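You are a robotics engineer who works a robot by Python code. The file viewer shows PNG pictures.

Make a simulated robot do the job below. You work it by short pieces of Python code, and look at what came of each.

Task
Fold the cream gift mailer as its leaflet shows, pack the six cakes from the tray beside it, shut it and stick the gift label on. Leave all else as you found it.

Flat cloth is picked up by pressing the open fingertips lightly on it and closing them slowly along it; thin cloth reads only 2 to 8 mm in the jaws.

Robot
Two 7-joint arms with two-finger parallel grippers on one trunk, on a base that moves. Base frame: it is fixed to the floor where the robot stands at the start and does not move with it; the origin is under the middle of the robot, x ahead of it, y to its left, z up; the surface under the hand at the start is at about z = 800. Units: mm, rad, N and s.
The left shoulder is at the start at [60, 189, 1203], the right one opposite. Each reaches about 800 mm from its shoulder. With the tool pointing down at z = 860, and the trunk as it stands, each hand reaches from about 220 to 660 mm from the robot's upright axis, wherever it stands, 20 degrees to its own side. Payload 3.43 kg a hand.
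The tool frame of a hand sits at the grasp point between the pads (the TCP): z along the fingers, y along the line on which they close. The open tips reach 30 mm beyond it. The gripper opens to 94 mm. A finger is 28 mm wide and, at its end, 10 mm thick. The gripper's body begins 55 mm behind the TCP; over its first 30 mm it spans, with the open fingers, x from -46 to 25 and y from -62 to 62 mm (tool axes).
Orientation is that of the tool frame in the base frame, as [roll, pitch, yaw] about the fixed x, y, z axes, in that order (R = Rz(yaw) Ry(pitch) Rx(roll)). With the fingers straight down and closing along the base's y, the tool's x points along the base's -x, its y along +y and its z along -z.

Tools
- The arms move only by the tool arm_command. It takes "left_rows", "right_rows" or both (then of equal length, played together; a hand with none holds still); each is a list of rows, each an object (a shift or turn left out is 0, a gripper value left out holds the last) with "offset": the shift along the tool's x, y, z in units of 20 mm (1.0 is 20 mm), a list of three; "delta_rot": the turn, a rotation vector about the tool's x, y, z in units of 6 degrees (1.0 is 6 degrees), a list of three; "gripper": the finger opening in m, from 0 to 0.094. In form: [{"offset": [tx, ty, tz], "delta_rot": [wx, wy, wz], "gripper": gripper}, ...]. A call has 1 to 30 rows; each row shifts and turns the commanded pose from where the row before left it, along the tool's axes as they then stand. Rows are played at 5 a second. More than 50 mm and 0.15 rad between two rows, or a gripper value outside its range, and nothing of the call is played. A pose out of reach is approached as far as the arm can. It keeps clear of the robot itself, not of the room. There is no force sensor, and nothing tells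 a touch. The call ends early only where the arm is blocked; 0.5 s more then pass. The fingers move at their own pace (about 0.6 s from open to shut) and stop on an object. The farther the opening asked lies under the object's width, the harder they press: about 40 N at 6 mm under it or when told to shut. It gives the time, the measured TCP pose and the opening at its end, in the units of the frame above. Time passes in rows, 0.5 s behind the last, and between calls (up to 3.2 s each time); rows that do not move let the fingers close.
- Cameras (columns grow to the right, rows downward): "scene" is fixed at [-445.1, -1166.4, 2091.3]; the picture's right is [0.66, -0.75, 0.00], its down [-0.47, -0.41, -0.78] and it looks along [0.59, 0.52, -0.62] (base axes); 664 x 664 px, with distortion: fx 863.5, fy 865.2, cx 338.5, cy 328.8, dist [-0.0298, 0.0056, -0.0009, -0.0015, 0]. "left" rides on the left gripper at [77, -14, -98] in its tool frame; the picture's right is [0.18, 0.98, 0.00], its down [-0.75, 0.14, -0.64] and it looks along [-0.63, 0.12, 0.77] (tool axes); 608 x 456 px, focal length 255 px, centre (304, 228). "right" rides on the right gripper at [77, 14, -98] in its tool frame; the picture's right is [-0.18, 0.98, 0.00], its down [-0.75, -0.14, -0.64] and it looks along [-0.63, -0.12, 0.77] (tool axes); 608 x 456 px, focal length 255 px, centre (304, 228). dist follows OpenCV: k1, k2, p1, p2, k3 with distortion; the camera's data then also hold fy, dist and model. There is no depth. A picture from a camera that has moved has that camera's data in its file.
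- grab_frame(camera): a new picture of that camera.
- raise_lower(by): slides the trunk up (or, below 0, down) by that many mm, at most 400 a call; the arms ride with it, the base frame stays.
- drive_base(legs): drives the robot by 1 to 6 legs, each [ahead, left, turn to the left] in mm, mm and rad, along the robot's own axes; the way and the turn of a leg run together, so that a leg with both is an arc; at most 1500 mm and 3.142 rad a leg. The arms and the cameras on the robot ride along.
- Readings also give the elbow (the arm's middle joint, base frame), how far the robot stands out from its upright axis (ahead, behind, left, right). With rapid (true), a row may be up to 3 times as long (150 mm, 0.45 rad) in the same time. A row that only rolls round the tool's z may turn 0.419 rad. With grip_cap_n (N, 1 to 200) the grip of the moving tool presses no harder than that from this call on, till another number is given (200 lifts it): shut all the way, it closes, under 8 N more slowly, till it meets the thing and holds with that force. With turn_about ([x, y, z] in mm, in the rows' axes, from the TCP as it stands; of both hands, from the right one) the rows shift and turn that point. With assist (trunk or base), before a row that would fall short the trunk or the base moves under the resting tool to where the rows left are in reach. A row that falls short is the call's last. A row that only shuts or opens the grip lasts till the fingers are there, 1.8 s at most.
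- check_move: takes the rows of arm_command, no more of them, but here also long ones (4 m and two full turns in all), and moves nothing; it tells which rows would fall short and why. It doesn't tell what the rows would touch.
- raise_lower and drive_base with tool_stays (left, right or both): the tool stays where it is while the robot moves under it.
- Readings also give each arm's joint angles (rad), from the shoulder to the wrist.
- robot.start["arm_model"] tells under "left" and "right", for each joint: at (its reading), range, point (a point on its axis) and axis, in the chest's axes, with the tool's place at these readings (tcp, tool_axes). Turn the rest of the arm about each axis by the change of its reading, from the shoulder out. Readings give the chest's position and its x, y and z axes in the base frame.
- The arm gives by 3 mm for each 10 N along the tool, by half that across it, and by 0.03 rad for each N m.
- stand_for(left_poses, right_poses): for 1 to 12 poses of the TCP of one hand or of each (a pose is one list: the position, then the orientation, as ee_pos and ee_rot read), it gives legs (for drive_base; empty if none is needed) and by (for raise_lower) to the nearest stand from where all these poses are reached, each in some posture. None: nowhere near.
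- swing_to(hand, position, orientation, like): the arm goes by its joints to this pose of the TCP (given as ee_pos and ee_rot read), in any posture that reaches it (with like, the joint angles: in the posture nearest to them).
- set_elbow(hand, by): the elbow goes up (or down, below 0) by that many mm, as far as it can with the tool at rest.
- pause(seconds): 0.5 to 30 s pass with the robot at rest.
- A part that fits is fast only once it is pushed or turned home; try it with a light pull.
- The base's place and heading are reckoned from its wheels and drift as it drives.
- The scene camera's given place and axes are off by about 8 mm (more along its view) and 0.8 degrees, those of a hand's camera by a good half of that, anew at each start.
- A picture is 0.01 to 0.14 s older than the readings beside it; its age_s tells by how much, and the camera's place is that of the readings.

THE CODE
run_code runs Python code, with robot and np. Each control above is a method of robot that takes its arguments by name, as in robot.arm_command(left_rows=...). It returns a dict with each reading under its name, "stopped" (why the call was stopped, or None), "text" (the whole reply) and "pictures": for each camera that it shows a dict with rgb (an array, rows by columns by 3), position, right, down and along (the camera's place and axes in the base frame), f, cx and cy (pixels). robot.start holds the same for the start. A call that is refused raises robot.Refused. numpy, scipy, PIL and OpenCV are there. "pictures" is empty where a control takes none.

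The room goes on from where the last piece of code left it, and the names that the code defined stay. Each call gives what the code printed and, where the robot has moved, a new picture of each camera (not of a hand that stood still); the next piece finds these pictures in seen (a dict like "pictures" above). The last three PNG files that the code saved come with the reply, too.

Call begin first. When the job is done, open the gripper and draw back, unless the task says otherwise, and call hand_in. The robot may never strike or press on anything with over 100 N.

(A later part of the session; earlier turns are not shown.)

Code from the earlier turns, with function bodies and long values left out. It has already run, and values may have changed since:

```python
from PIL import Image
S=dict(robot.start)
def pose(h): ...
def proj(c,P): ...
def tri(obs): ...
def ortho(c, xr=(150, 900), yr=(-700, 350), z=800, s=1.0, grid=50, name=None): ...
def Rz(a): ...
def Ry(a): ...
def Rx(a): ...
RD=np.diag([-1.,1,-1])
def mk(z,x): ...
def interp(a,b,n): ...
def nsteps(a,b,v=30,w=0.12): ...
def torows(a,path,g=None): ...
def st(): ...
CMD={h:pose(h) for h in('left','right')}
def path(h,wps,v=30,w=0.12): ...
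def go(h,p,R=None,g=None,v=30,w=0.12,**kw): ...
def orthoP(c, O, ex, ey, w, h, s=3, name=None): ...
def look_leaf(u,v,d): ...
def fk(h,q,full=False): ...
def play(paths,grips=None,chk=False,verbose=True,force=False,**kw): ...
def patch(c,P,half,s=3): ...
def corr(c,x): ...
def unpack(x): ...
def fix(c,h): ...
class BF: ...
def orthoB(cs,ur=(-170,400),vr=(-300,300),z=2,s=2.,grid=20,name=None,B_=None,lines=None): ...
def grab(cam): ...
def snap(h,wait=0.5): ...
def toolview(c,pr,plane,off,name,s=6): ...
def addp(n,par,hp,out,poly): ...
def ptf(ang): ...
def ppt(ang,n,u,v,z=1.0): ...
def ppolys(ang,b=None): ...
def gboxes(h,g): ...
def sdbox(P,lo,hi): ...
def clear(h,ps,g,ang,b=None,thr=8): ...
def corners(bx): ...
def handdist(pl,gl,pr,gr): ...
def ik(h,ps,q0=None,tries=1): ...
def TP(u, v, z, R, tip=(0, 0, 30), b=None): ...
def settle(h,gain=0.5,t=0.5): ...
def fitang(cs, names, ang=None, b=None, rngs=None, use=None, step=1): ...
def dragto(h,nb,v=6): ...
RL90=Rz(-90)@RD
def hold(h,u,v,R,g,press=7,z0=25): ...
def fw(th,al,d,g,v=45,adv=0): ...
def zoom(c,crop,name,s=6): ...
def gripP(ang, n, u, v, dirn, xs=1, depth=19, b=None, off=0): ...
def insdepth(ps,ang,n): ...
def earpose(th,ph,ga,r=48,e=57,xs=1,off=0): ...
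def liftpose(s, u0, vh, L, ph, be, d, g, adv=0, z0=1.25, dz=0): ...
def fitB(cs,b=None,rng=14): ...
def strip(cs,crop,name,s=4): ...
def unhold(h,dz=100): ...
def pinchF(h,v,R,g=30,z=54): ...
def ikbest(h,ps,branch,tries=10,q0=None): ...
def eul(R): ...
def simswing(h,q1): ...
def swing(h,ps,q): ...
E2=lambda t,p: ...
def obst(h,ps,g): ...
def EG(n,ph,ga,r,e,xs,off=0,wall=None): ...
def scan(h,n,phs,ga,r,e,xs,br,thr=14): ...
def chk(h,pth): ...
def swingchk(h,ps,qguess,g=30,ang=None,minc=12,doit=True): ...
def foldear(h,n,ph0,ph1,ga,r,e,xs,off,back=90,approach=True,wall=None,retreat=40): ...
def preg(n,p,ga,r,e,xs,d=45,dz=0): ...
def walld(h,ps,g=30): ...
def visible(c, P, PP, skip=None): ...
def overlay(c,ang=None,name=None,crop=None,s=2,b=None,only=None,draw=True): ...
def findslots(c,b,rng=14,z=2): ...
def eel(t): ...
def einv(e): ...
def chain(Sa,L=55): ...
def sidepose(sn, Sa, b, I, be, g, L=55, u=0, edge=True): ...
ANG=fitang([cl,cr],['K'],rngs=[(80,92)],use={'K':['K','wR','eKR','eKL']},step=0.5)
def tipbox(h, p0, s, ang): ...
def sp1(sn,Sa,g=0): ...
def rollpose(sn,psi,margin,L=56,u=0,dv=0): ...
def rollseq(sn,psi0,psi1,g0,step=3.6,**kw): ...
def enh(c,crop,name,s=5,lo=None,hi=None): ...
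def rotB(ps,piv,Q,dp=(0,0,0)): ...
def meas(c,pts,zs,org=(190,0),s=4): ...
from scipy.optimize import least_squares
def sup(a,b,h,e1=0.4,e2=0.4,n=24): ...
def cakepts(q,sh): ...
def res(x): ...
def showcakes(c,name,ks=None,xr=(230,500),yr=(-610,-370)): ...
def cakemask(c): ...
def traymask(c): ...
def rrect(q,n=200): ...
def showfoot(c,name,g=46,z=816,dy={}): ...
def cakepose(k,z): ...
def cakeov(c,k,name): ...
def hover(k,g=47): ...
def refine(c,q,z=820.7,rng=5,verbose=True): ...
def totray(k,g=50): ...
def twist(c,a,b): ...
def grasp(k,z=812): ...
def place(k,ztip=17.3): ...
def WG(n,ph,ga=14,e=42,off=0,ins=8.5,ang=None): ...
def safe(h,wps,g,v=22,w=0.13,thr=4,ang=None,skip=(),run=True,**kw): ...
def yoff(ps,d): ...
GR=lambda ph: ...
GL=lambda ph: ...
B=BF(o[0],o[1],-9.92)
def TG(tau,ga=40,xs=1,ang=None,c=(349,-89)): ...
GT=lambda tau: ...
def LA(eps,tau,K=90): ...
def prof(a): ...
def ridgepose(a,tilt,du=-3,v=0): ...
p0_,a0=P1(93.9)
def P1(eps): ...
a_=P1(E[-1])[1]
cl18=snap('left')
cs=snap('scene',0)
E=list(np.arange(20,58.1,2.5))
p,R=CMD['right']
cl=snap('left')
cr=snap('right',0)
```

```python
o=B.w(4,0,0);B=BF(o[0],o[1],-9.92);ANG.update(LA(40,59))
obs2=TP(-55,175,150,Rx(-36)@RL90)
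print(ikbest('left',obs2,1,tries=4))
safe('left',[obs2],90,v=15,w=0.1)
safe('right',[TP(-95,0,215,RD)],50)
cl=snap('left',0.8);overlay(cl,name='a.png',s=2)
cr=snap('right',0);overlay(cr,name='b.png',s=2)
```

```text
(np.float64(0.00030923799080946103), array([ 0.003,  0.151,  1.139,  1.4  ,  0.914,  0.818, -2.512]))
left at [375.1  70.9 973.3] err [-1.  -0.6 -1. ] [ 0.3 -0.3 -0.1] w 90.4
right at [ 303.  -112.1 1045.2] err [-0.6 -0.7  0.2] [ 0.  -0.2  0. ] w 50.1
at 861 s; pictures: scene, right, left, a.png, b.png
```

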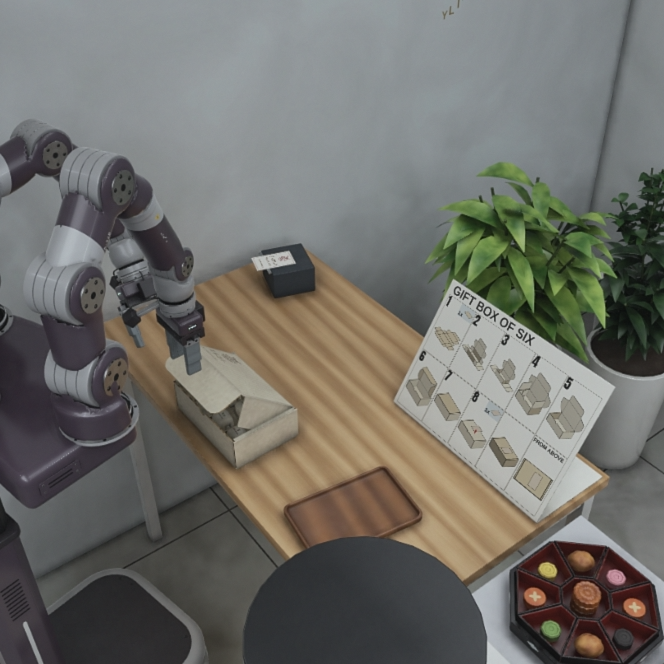

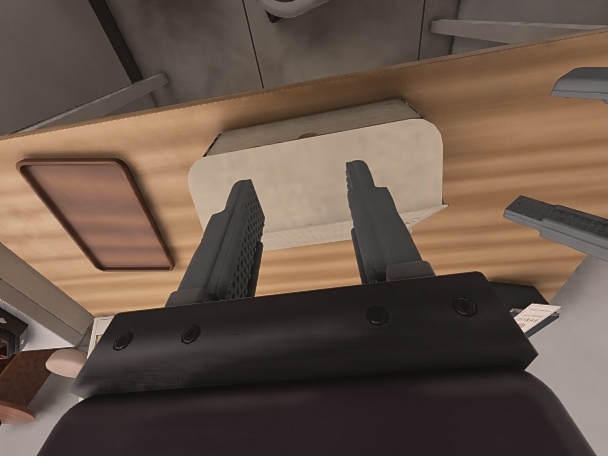

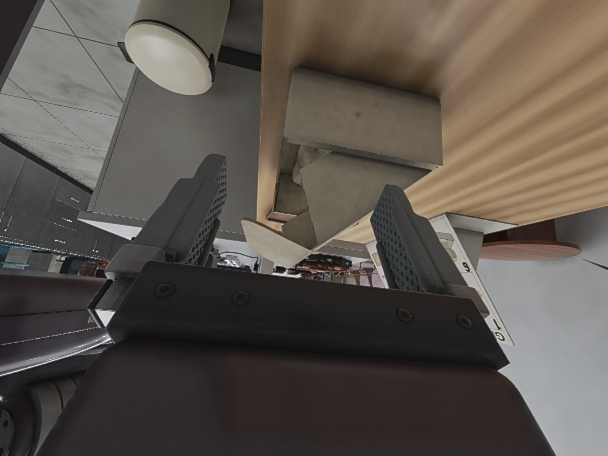

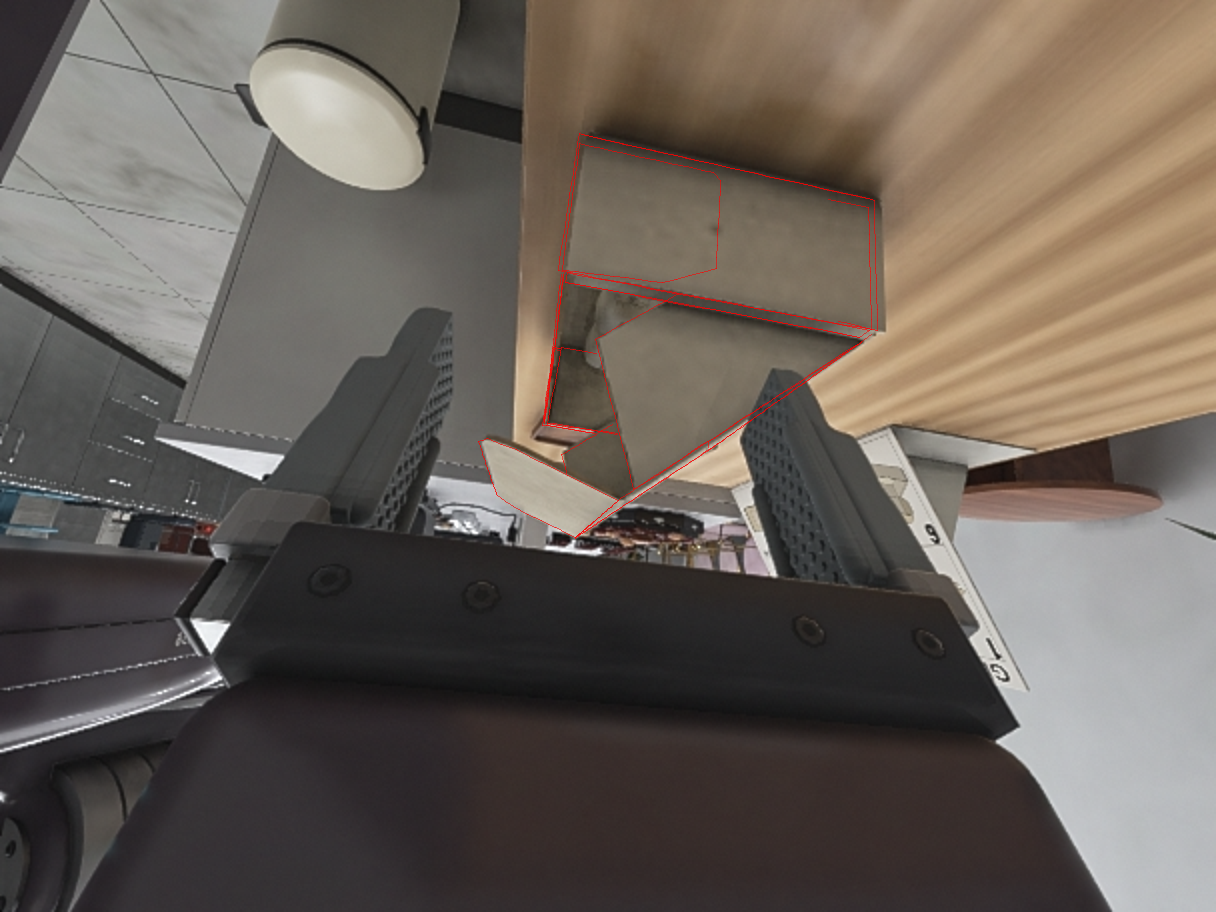

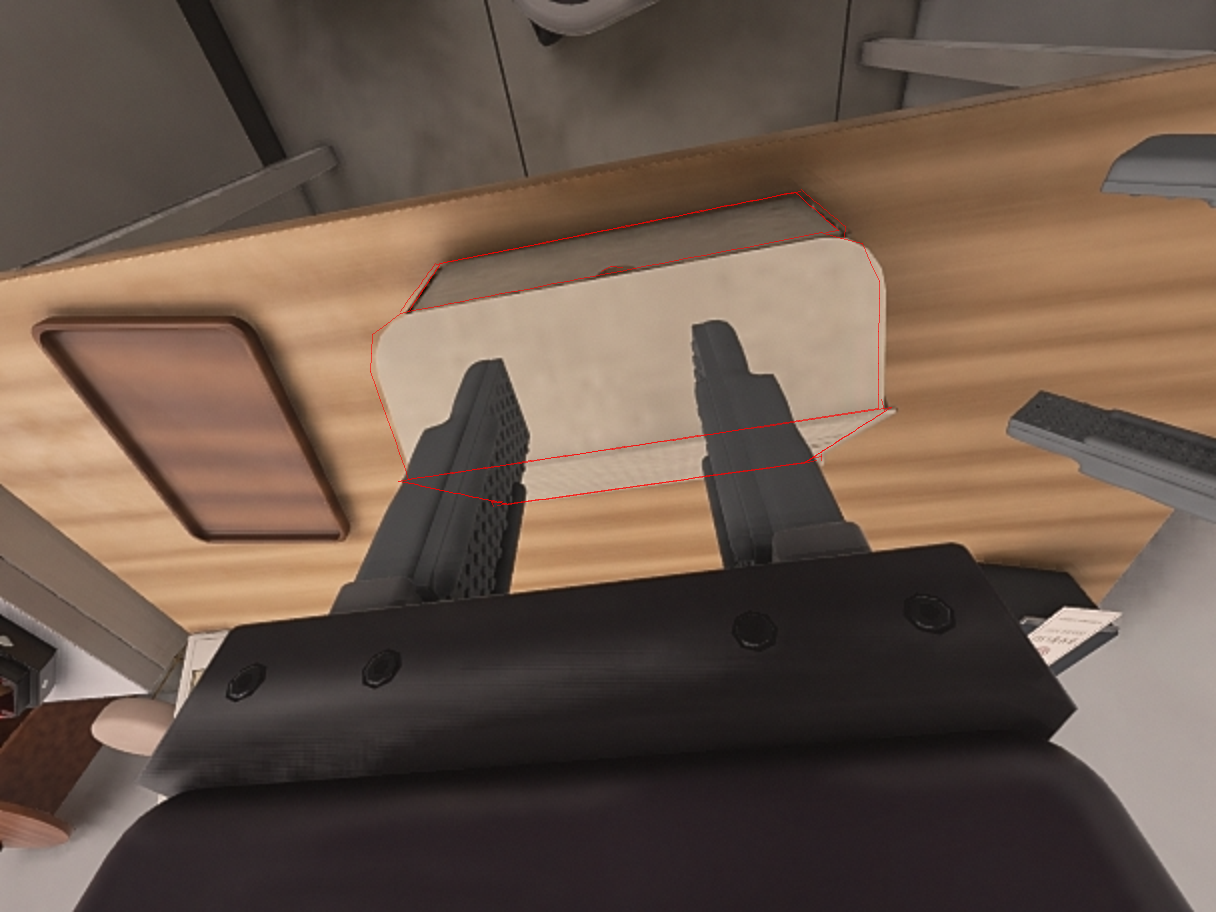

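```python
o=B.w(1,0.7,0);B=BF(o[0],o[1],-10.1)
def pin(eps,tau,K=90,L=52,du=0):
    a=LA(eps,tau,K);P=ppt(a,'tuck',297+L,0,0.)
    return TP(P[0]+du,0,P[2],RD,tip=(-14,-1.3,30)),a
def armdist(ql,qr):
    def segs(h,q):
        p,R,pts=fk(h,q,True);P=[pts[1],pts[3],pts[5],p-60*R[:,2]]
        return np.concatenate([np.linspace(P[i],P[i+1],15) for i in range(3)])
    A,C=segs('left',ql),segs('right',qr);return round(np.linalg.norm(A[:,None]-C[None],axis=2).min())
stop=TP(92,0,52,RL90)
el,ql=ik('left',stop,np.array([-0.7,1.0,0.25,1.6,0,0.4,-1.0]));print(el,np.round(ql,2))
for e,t,K in[(40,59,90),(29,70,90),(27.5,80,89),(28.5,90,87.5),(29.5,101,87),(23,100,87)]:
    ps,a=pin(e,t,K);er,qr=ik('right',ps);tip=ppt(a,'tuck',366,0,0.)
    print(e,t,np.round(B.l(ps[0]),1),'tip',np.round(tip[[0,2]],1),round(er,1),armdist(ql,qr),handdist(stop,0,ps,50),clear('right',ps,50,a,thr=10),clear('left',stop,0,a,thr=10))
```

```text
3.976621964058359e-05 [-0.66  1.36 -0.03  0.97 -0.    0.84 -1.09]
40 59 [-100.3    1.3  184.7] tip [-102.4  149.1] 0.0 89 (106.3, 'wrist', 'blk') {'tuck': (-0.0, 'tip-')} {'K': (3.0, 'fin-'), 'lid': (2.8, 'fin-')}
29 70 [-106.7    1.3  144.1] tip [-105.5  102.9] 0.0 101 (103.8, 'body', 'blk') {'tuck': (-0.0, 'tip+')} {'K': (3.0, 'fin-'), 'lid': (2.8, 'fin-')}
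27.5 80 [-99.8   1.3 133.4] tip [-96.1  89.9] 0.0 98 (96.8, 'body', 'blk') {'tuck': (-0.0, 'tip+')} {'K': (2.8, 'fin-'), 'lid': (2.5, 'fin-')}
28.5 90 [-89.9   1.3 131. ] tip [-84.  86.] 0.0 94 (86.9, 'body', 'blk') {'tuck': (-0.0, 'tip+')} {'K': (2.0, 'tip-'), 'lid': (1.3, 'fin-')}
29.5 101 [-79.8   1.3 129.4] tip [-71.2  83.2] 0.0 88 (76.8, 'body', 'blk') {'tuck': (-0.0, 'tip+')} {'K': (1.3, 'tip-'), 'lid': (0.9, 'fin-')}
23 100 [-82.3   1.3 113. ] tip [-72.2  66.4] 0.0 91 (79.3, 'body', 'blk') {'F': (6.8, 'tip+'), 'tuck': (-0.0, 'tip+')} {'K': (1.3, 'tip-'), 'lid': (1.4, 'fin-')}
at 861 s; pictures: none, as the robot has not moved
```

```python
qrs=[ik('right',pin(e,t,K)[0])[1] for e,t,K in[(40,59,90),(29.5,101,87),(23,100,87)]]
for tl in(10,20,25,30):
    stop=TP(92.5,-6,54,Rx(-tl)@RL90)
    el,ql=ik('left',stop,np.array([-0.5,1.0,0.25,1.4,0.5,0.7,-1.5]))
    print(tl,round(el,1),np.round(ql,2),[armdist(ql,qr) for qr in qrs],clear('left',stop,0,LA(40,59,90),thr=12),clear('left',stop,0,LA(29,100,87),thr=12))
```

```text
10 0.0 [-0.6   1.25  0.1   1.01  0.24  0.72 -1.32] [112, 111, 114] {'K': (2.4, 'fin-'), 'lid': (2.3, 'fin-')} {'K': (1.8, 'tip-'), 'lid': (0.8, 'fin-')}
20 0.0 [-0.53  1.22  0.15  1.08  0.55  0.65 -1.65] [137, 137, 139] {'K': (0.8, 'fin-'), 'lid': (0.8, 'fin-')} {'K': (-1.4, 'fin-'), 'lid': (-1.6, 'fin-')}
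25 0.0 [-0.5   1.2   0.19  1.08  0.71  0.66 -1.82] [149, 149, 152] {'K': (0.8, 'fin-'), 'lid': (0.8, 'fin-')} {'K': (-2.5, 'fin-'), 'lid': (-2.6, 'fin-')}
30 0.0 [-0.46  1.19  0.23  1.07  0.86  0.68 -1.98] [161, 160, 163] {'K': (0.8, 'fin-'), 'lid': (0.8, 'fin-')} {'K': (-3.2, 'fin-'), 'lid': (-3.0, 'fin-')}
at 861 s; pictures: none, as the robot has not moved
```

```python
Rs=Rx(-20)@RL90
stop=TP(96,-10,45,Rs)
safe('left',[TP(60,170,150,Rs),TP(104,60,135,Rs),TP(104,0,110,Rs),TP(102,-10,45,Rs)],0,v=18)
settle('left',0.7,0.8)
go('left',*stop,v=3)
cl=snap('left');overlay(cl,name='a.png',s=2);st()
print(armdist(np.array(S['left_joint angles']),np.array(S['right_joint angles'])))
```

```text
left at [ 499.4 -145.4  875.5] err [ 0.7 -0.5  2.3] [0.1 0.1 0.3] w 0.1
settle left [ 0.5 -0.4  2. ] [0.15 0.17 0.24]
left at [ 493.4 -143.2  873.4] err [0.6 0.6 0.2] [-0.2 -0.  -0.4] w 0.1
left [493.6, -143.1, 873.5] [3.141, 0.352, 1.388] 0.1 [-0.534, 1.161, 0.374, 0.853, 0.529, 0.695, -1.618]
right [303.4, -113.5, 1045.0] [3.139, 0.002, 2.969] 50.1 [-0.304, -0.037, 0.583, 2.157, 0.002, 0.433, 0.476]
t 868.6 base [1.5, -1.6, -0.006] chest [1.9, -0.7, 1203.5]
137
at 869 s; pictures: scene, left, a.png
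```

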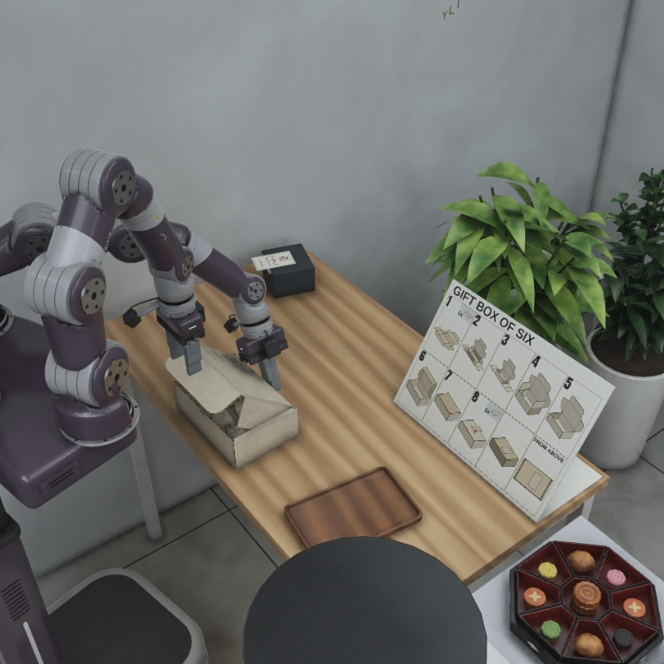

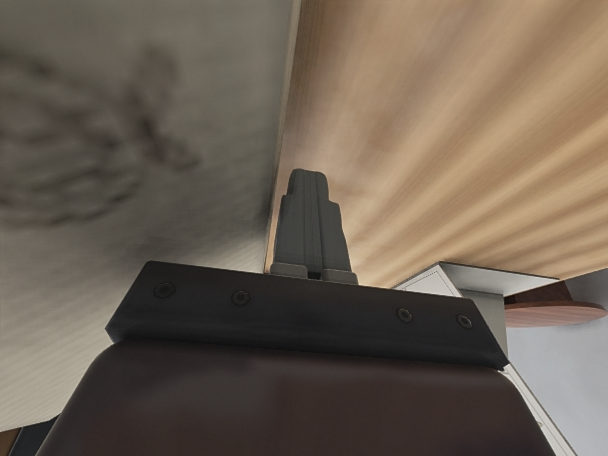

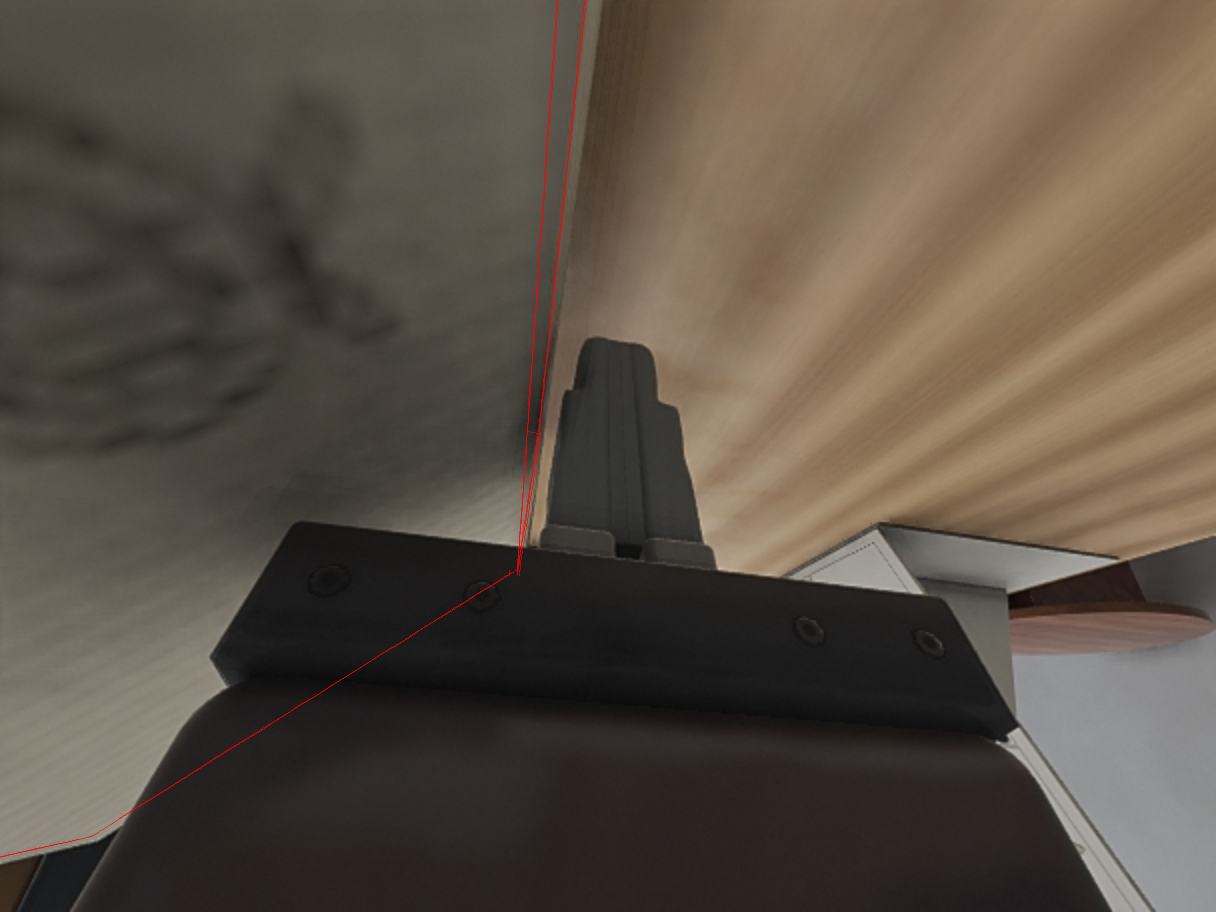

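```python
ps,a=pin(40,59,89.3)
safe('right',[(ps[0]+[0,0,14],ps[1])],50,v=12);settle('right',0.7,0.8)
go('right',*ps,v=4,verbose=False)
def pth(t): return pin(np.interp(t,[59,63,66,70,80,90,101],[40,35,32,29.5,28,28.8,29.7]),t,np.interp(t,[59,75,90],[89.3,89.3,87.5]))
T=[60,61,62,63,64.5,66,68,70,72.5,75,77.5,80,82,84,86,88]
play({'right':[pth(t)[0] for t in T]})
a_=pth(88)[1]
cr=snap('right');overlay(cr,a_,name='a.png',s=2)
cl=snap('left',0);overlay(cl,a_,name='b.png',s=3,crop=(200,0,400,300))
cs=snap('scene',0);zoom(cs,(140,300,340,490),'c.png',4)
```

```text
right at [ 301.4 -109.2  997.3] err [ 0.8 -0.7 -1.4] [ 0.1 -0.   0.1] w 50.1
settle right [ 0.7 -0.8 -1.4] [ 0.15 -0.03  0.1 ]
right at [ 308.3 -109.8  930.7] err [ 0.1  0.1 -1.6] [0.2 0.1 0.1] w 50.1
at 877 s; pictures: scene, right, a.png, b.png, c.png
```

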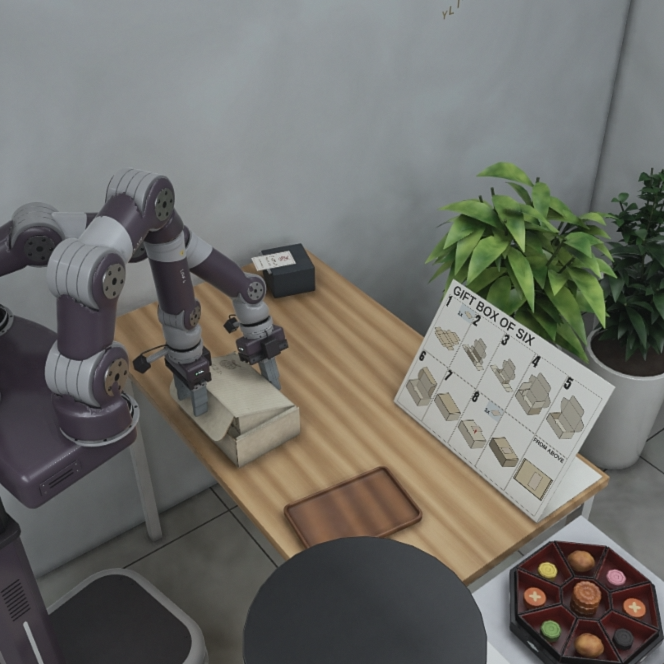

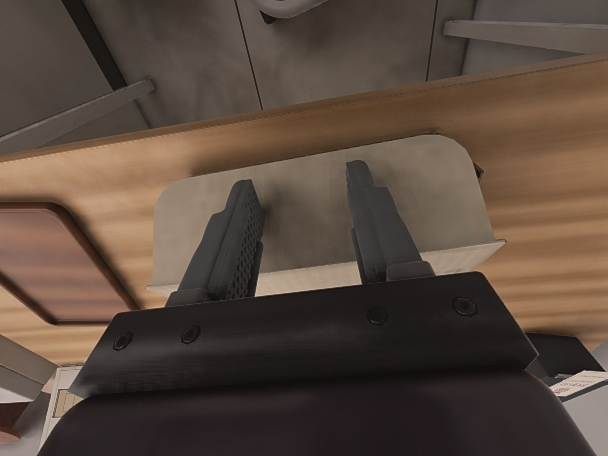

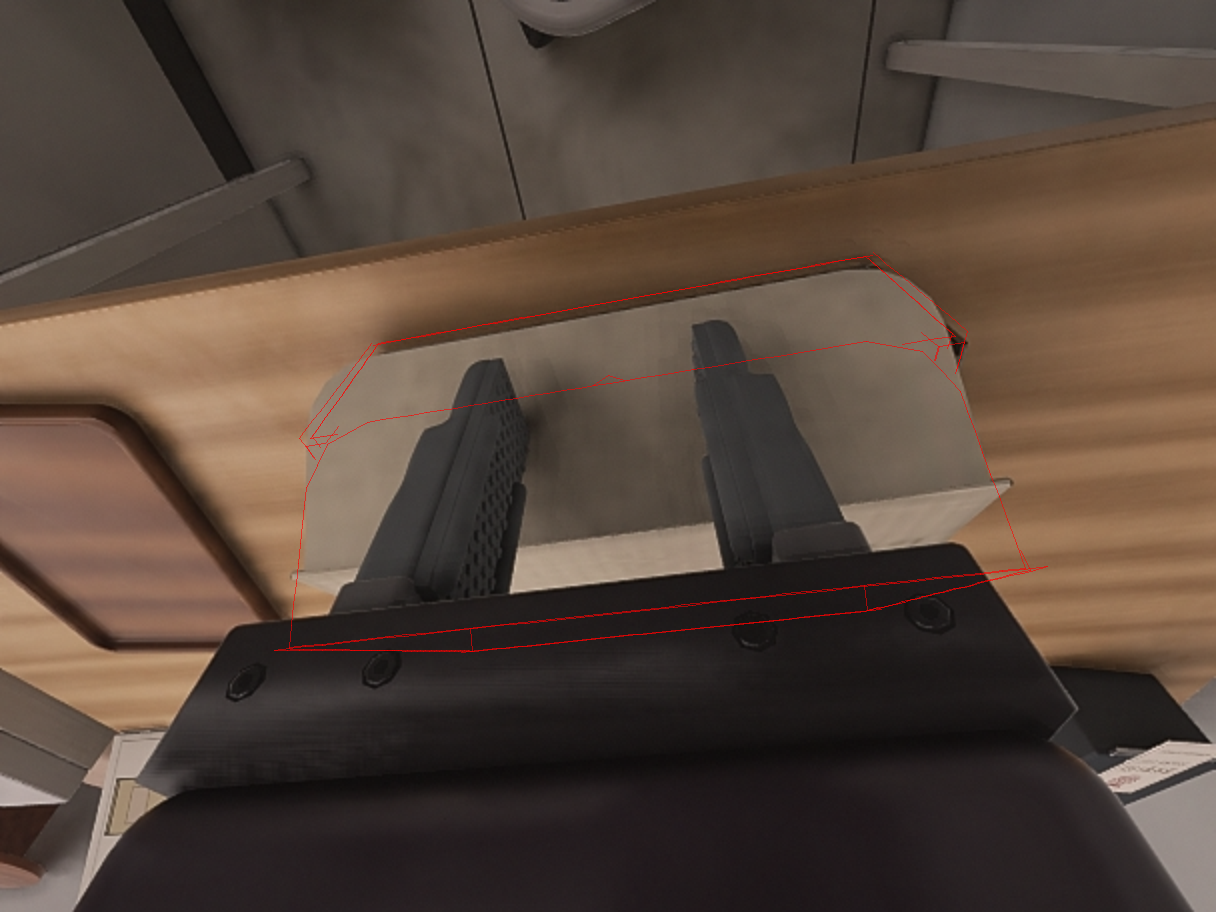

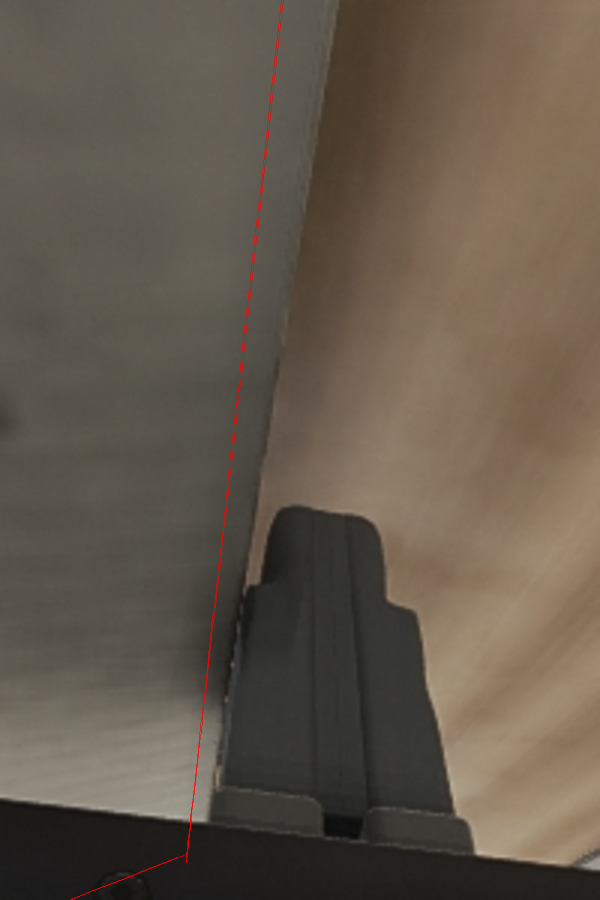

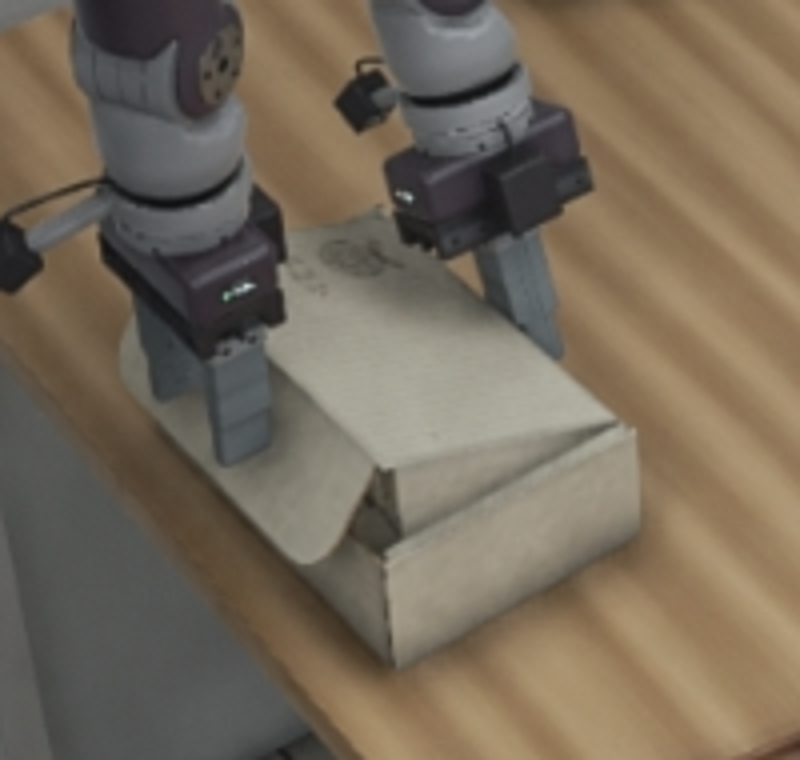

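```python
def fitpts(obs,x0,free):
    # obs: (camera, px at 2x, panel, flat u, flat v, z in board); x = du,dv,dyaw,K,eps,tau
    x0=np.array(x0,float);idx=[['du','dv','dyaw','K','eps','tau'].index(k) for k in free]
    def mk_(y):
        x=x0.copy();x[idx]=y;o=B.w(x[0],x[1],0);yaw=np.degrees(np.arctan2(B.R[1,0],B.R[0,0]))
        return x,BF(o[0],o[1],yaw+x[2]),LA(x[4],x[5],x[3])
    def r(y):
        x,b,a=mk_(y);out=[]
        for c,px,n,u,v,z in obs:
            p=np.array(px)/2-.5
            if isinstance(v,tuple):
                A,C=proj(c,np.array([b.w(*ppt(a,n,u,vv,z)) for vv in v]));d=(C-A)/np.linalg.norm(C-A);out.append((p-A)@[-d[1],d[0]])
            else: out+=list(proj(c,np.array([b.w(*ppt(a,n,u,v,z))]))[0]-p)
        return np.array(out)
    s=least_squares(r,x0[idx]);x,b,a=mk_(s.x);print(np.round(x,1),'res',np.round(s.fun,1));return x,b,a
obs=[(cr,(291,576),'lid',297,-105,0),(cr,(1012,482),'lid',297,105,0),(cr,(420,346),'tuck',366,(-60,-40),0),(cr,(820,272),'tuck',366,(50,70),0),
     (cl,(2*(200+337/3),1),'K',150.5,(70,100),0),(cl,(2*(200+262/3),2*480/3),'K',150.5,(20,40),0)]
x,b,a=fitpts(obs,[5,0,0,89.5,21,70],['du','dv','dyaw','eps','tau'])
overlay(cr,a,name='a.png',s=2,b=b)
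Pn=b.l(pose('right')[0]+pose('right')[1]@[-14,-1.3,30]);R_,t_=ptf(a)['tuck'];print('pin on tuck',np.round(R_.T@(Pn-t_),1))
```

```text
[ 4.5  0.9 -0.1 89.5 19.1 70. ] res [ 2.8 -0.5 -1.8  2.1  0.9 -0.8  0.5  1.1]
pin on tuck [327.7  -0.8   0.7]
at 877 s; pictures: a.png
```

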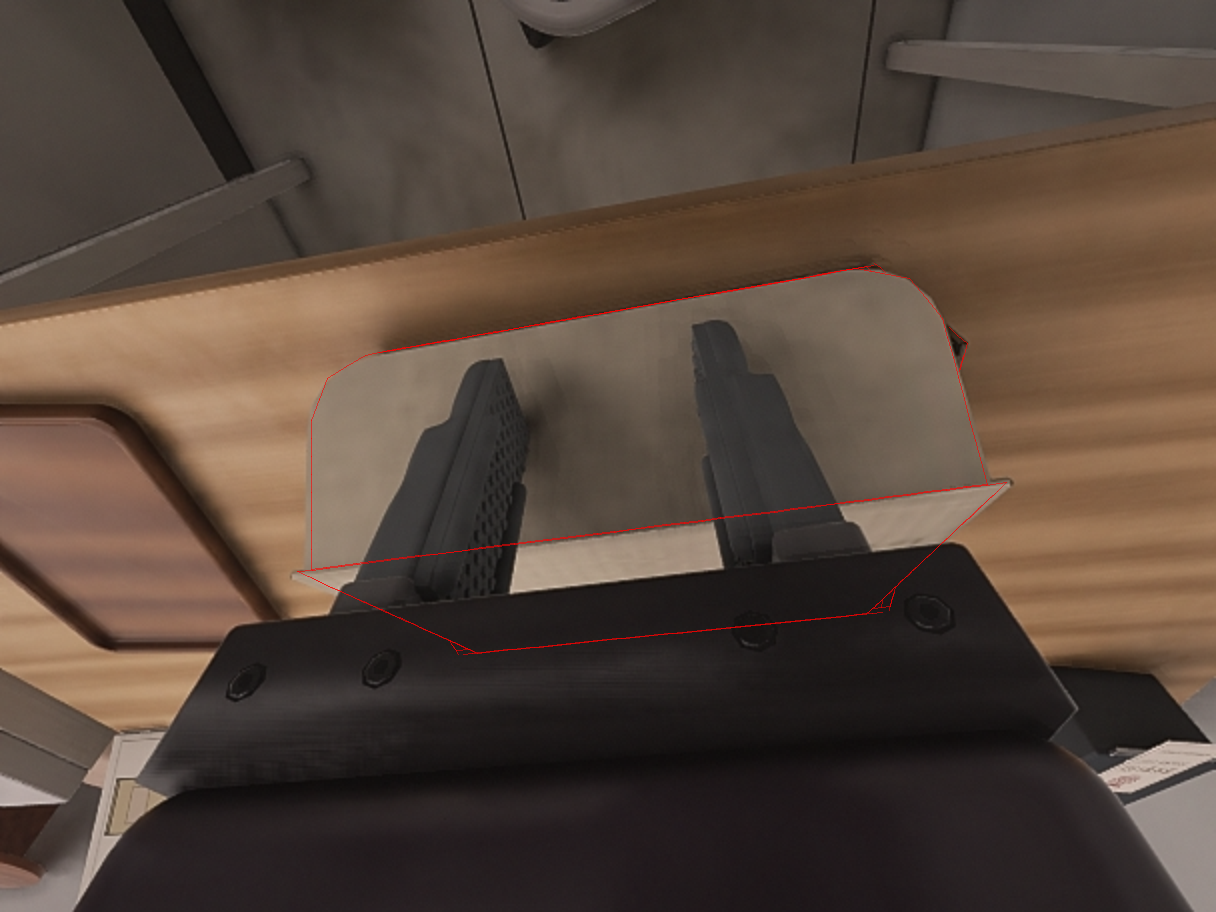

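```python
B=b
cr2=snap('right',5)
d=np.abs(cr2['rgb'].astype(int)-cr['rgb'].astype(int)).sum(2)
Image.fromarray(np.clip(d*3,0,255).astype(np.uint8)).resize((1216,912)).save('a.png')
overlay(cr2,a,name='b.png',s=2);st()
```

```text
left [493.6, -143.0, 873.7] [3.141, 0.352, 1.388] 0.1 [-0.534, 1.161, 0.374, 0.853, 0.529, 0.695, -1.618]
right [308.4, -109.8, 930.7] [3.139, -0.002, 2.967] 50.1 [-0.311, 0.276, 0.791, 1.981, 0.017, 0.093, 0.466]
t 881.7 base [1.5, -1.6, -0.006] chest [1.9, -0.6, 1203.5]
at 882 s; pictures: scene, a.png, b.png
```

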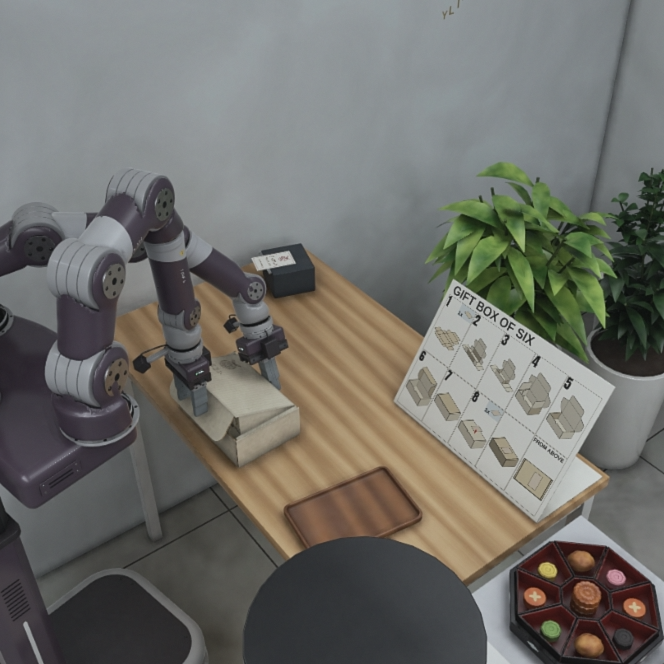

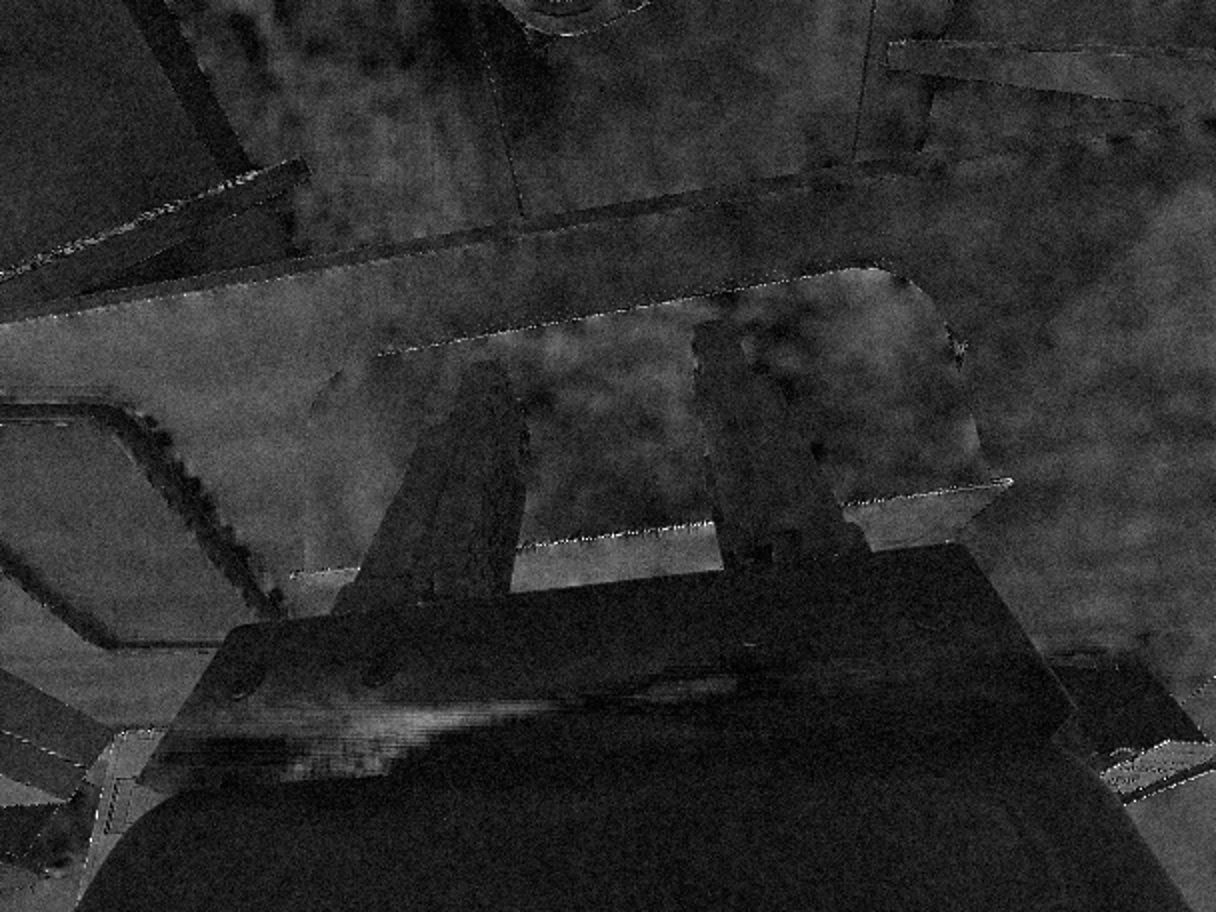

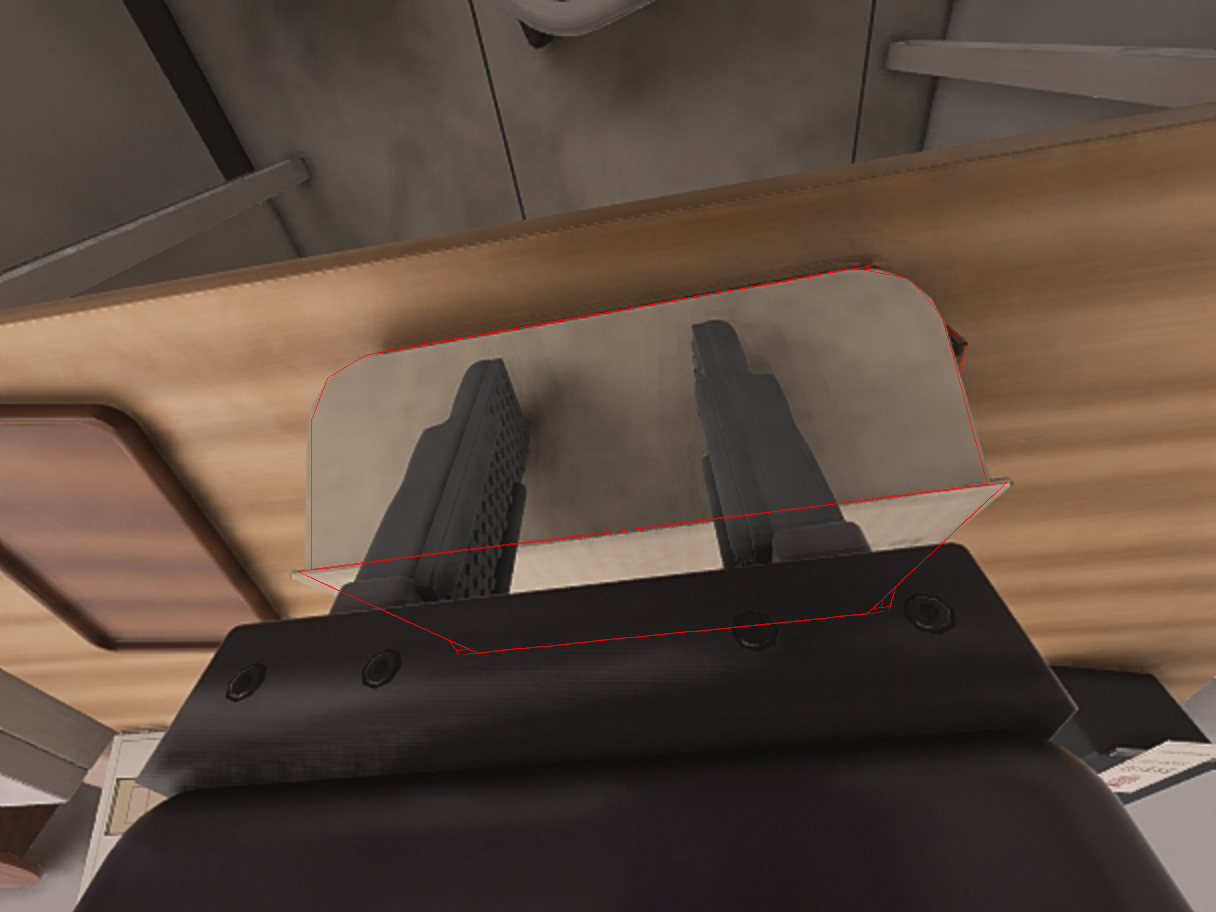

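```python
p,R=CMD['right'];ud=B.R@np.array([1.,0,0])
play({'right':path('right',[(p-ud*6+[0,0,25],R),(p-ud*6+[0,0,75],R)],v=5)},verbose=False)
ANG.update(LA(40,59,89.5))
def Apose(eps,r=62,K=89.5,tl=22,dz=0):
    a=LA(eps,59,K);P=ppt(a,'lid',150.5+r,0,0.);R=Rx(-tl)@RL90
    s=-1 if (R@[0,1,0])[0]>0 else 1
    return TP(P[0],0,P[2]+dz,R,tip=(14,s*10,30))
def Bpose(uf,z): return TP(uf,0,z,RD,tip=(-14,-1.3,30))
def tipof(eps,tau,K=89.5): return ppt(LA(eps,tau,K),'tuck',366,0,0.)[[0,2]]
for t in(59,70,80,90,100,104,106): print(t,np.round(tipof(30.5,t),1))
el,ql=ik('left',Apose(30.5));print(el,np.round(ql,2),clear('left',Apose(30.5),0,LA(30.5,59)))
for uf,z in[(-117,105),(-95,85),(-71,77)]:
    ps=Bpose(uf,z);er,qr=ik('right',ps);print(round(er,1),armdist(ql,qr),handdist(Apose(30.5),0,ps,50),handdist(Apose(22),0,ps,50))
chk('right',path('right',[Bpose(-119,150),Bpose(-119,105)]))
cr=snap('right');overlay(cr,name='a.png',s=2)
```

```text
59 [-111.3  118.8]
70 [-104.1  107.7]
80 [-95.8  98.9]
90 [-86.2  91.8]
100 [-75.4  86.4]
104 [-70.9  84.8]
106 [-68.6  84.1]
1.8540005749603998e-05 [-0.57  0.79  0.47  1.26  0.68  0.58 -1.75] {'lid': (1.1, 'tip-')}
0.0 146 (69.4, 'body', 'blk') (65.1, 'body', 'blk')
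0.0 134 (47.4, 'body', 'blk') (43.1, 'body', 'blk')
0.0 120 (23.4, 'body', 'blk') (19.1, 'body', 'blk')
every row is in reach
at 886 s; pictures: scene, right, a.png
```

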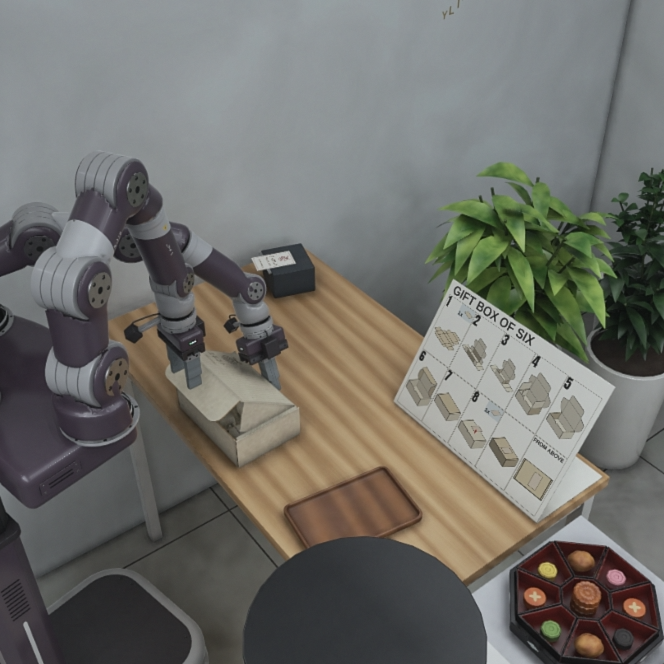

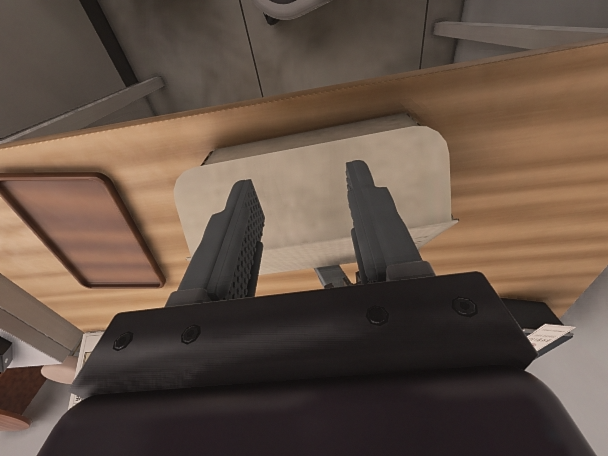

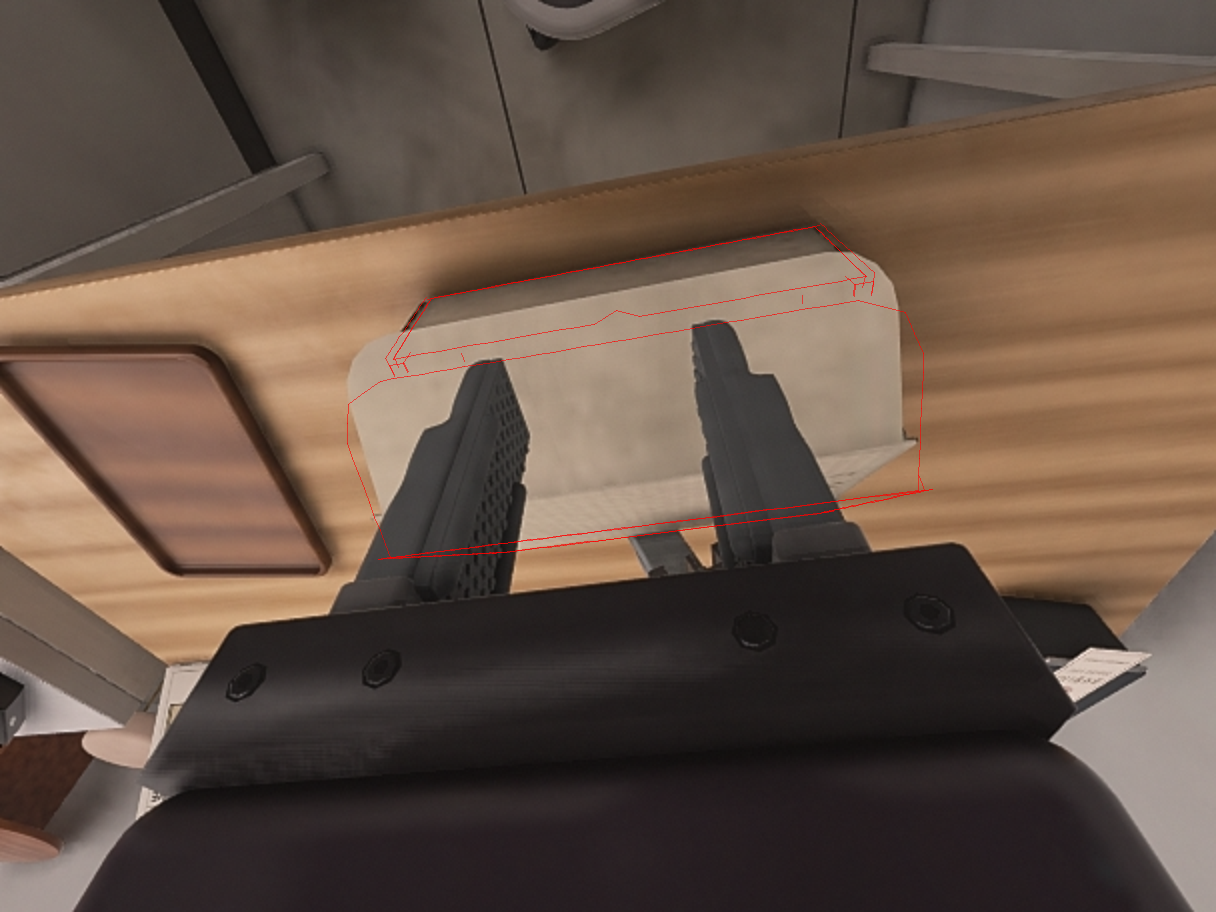

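```python
obs=[(cr,(917,441),'lid',297,105,0),(cr,(600,494),'lid',297,(-10,10),0),(cr,(420,330),'tuck',366,(-60,-40),0),(cr,(820,254),'tuck',366,(50,70),0),(cr,(899,330),'tuck',325,100,0)][:4]
x,b,a=fitpts(obs,[0,0,0,89.5,32,59],['dv','eps','tau'])
cr2=snap('right',6);overlay(cr2,a,name='a.png',s=2,b=b)
```

```text
[ 0.  -1.1  0.  89.5 33.2 56.1] res [ 0.3  2.1  2.7  0.8 -1.1]
at 892 s; pictures: scene, a.png
```

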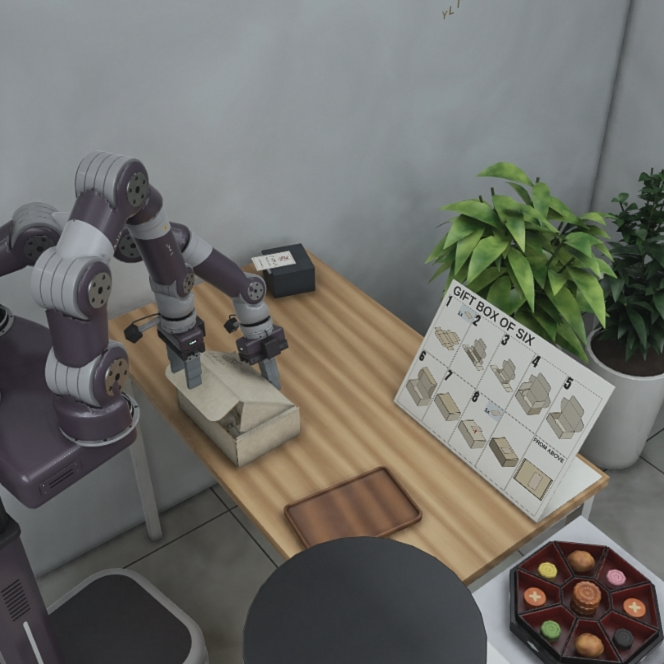

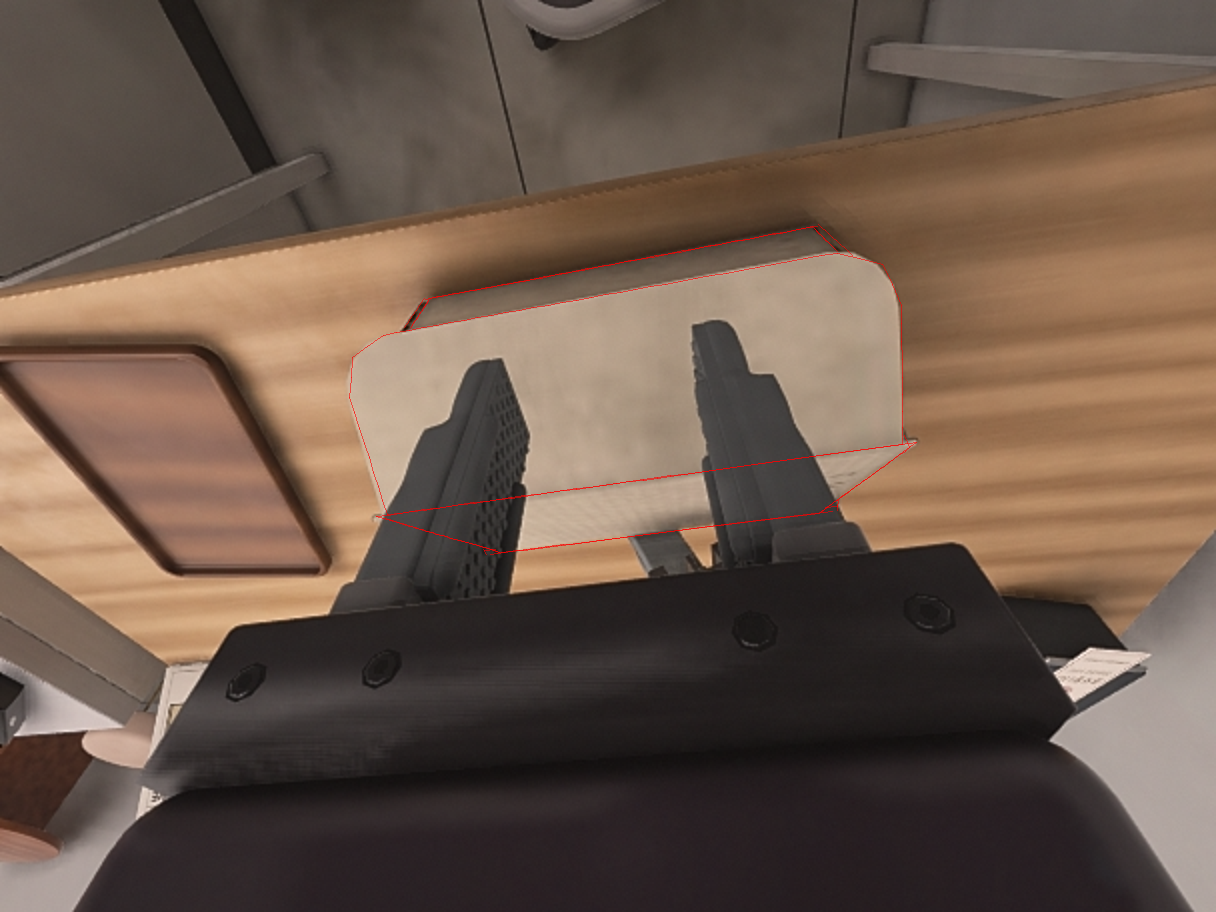

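```python
ANG.update(LA(33.2,57.5,89.5))
p,R=CMD['left'];go('left',p+ud*3,R,v=3,verbose=False);go('left',p+ud*3+[0,0,75],R,v=15,verbose=False)
A0=Apose(30.5,r=50)
safe('left',[(A0[0]+[0,0,22],A0[1]),(A0[0]+[0,0,8],A0[1])],0,v=12,thr=2)
safe('right',[Bpose(-121,165),Bpose(-121,100)],50,v=12,thr=3)
settle(['left','right'],0.8,1.0)
go('left',*A0,v=2)
cr=snap('right');overlay(cr,LA(30.5,57.5,89.5),name='a.png',s=2)
cl=snap('left',0);overlay(cl,LA(30.5,57.5,89.5),name='b.png',s=2)
```

```text
left at [ 444.  -137.1  941.9] err [-1.6 -0.5 -1.9] [ 0.  -0.4 -0. ] w 0.1
right at [ 268.8 -103.6  927.1] err [-1.4 -1.6 -2.9] [0.2 0.1 0.2] w 50.1
settle left [-1.3  1.2 -1. ] [ 0.07 -0.26 -0.13]
settle right [-0.8 -2.  -0.4] [ 0.15 -0.03  0.18]
left at [ 445.6 -137.4  937.1] err [ 0.  -0.8  1.3] [-0.3  0.3 -0.1] w 0.1
at 901 s; pictures: scene, right, left, a.png, b.png
```

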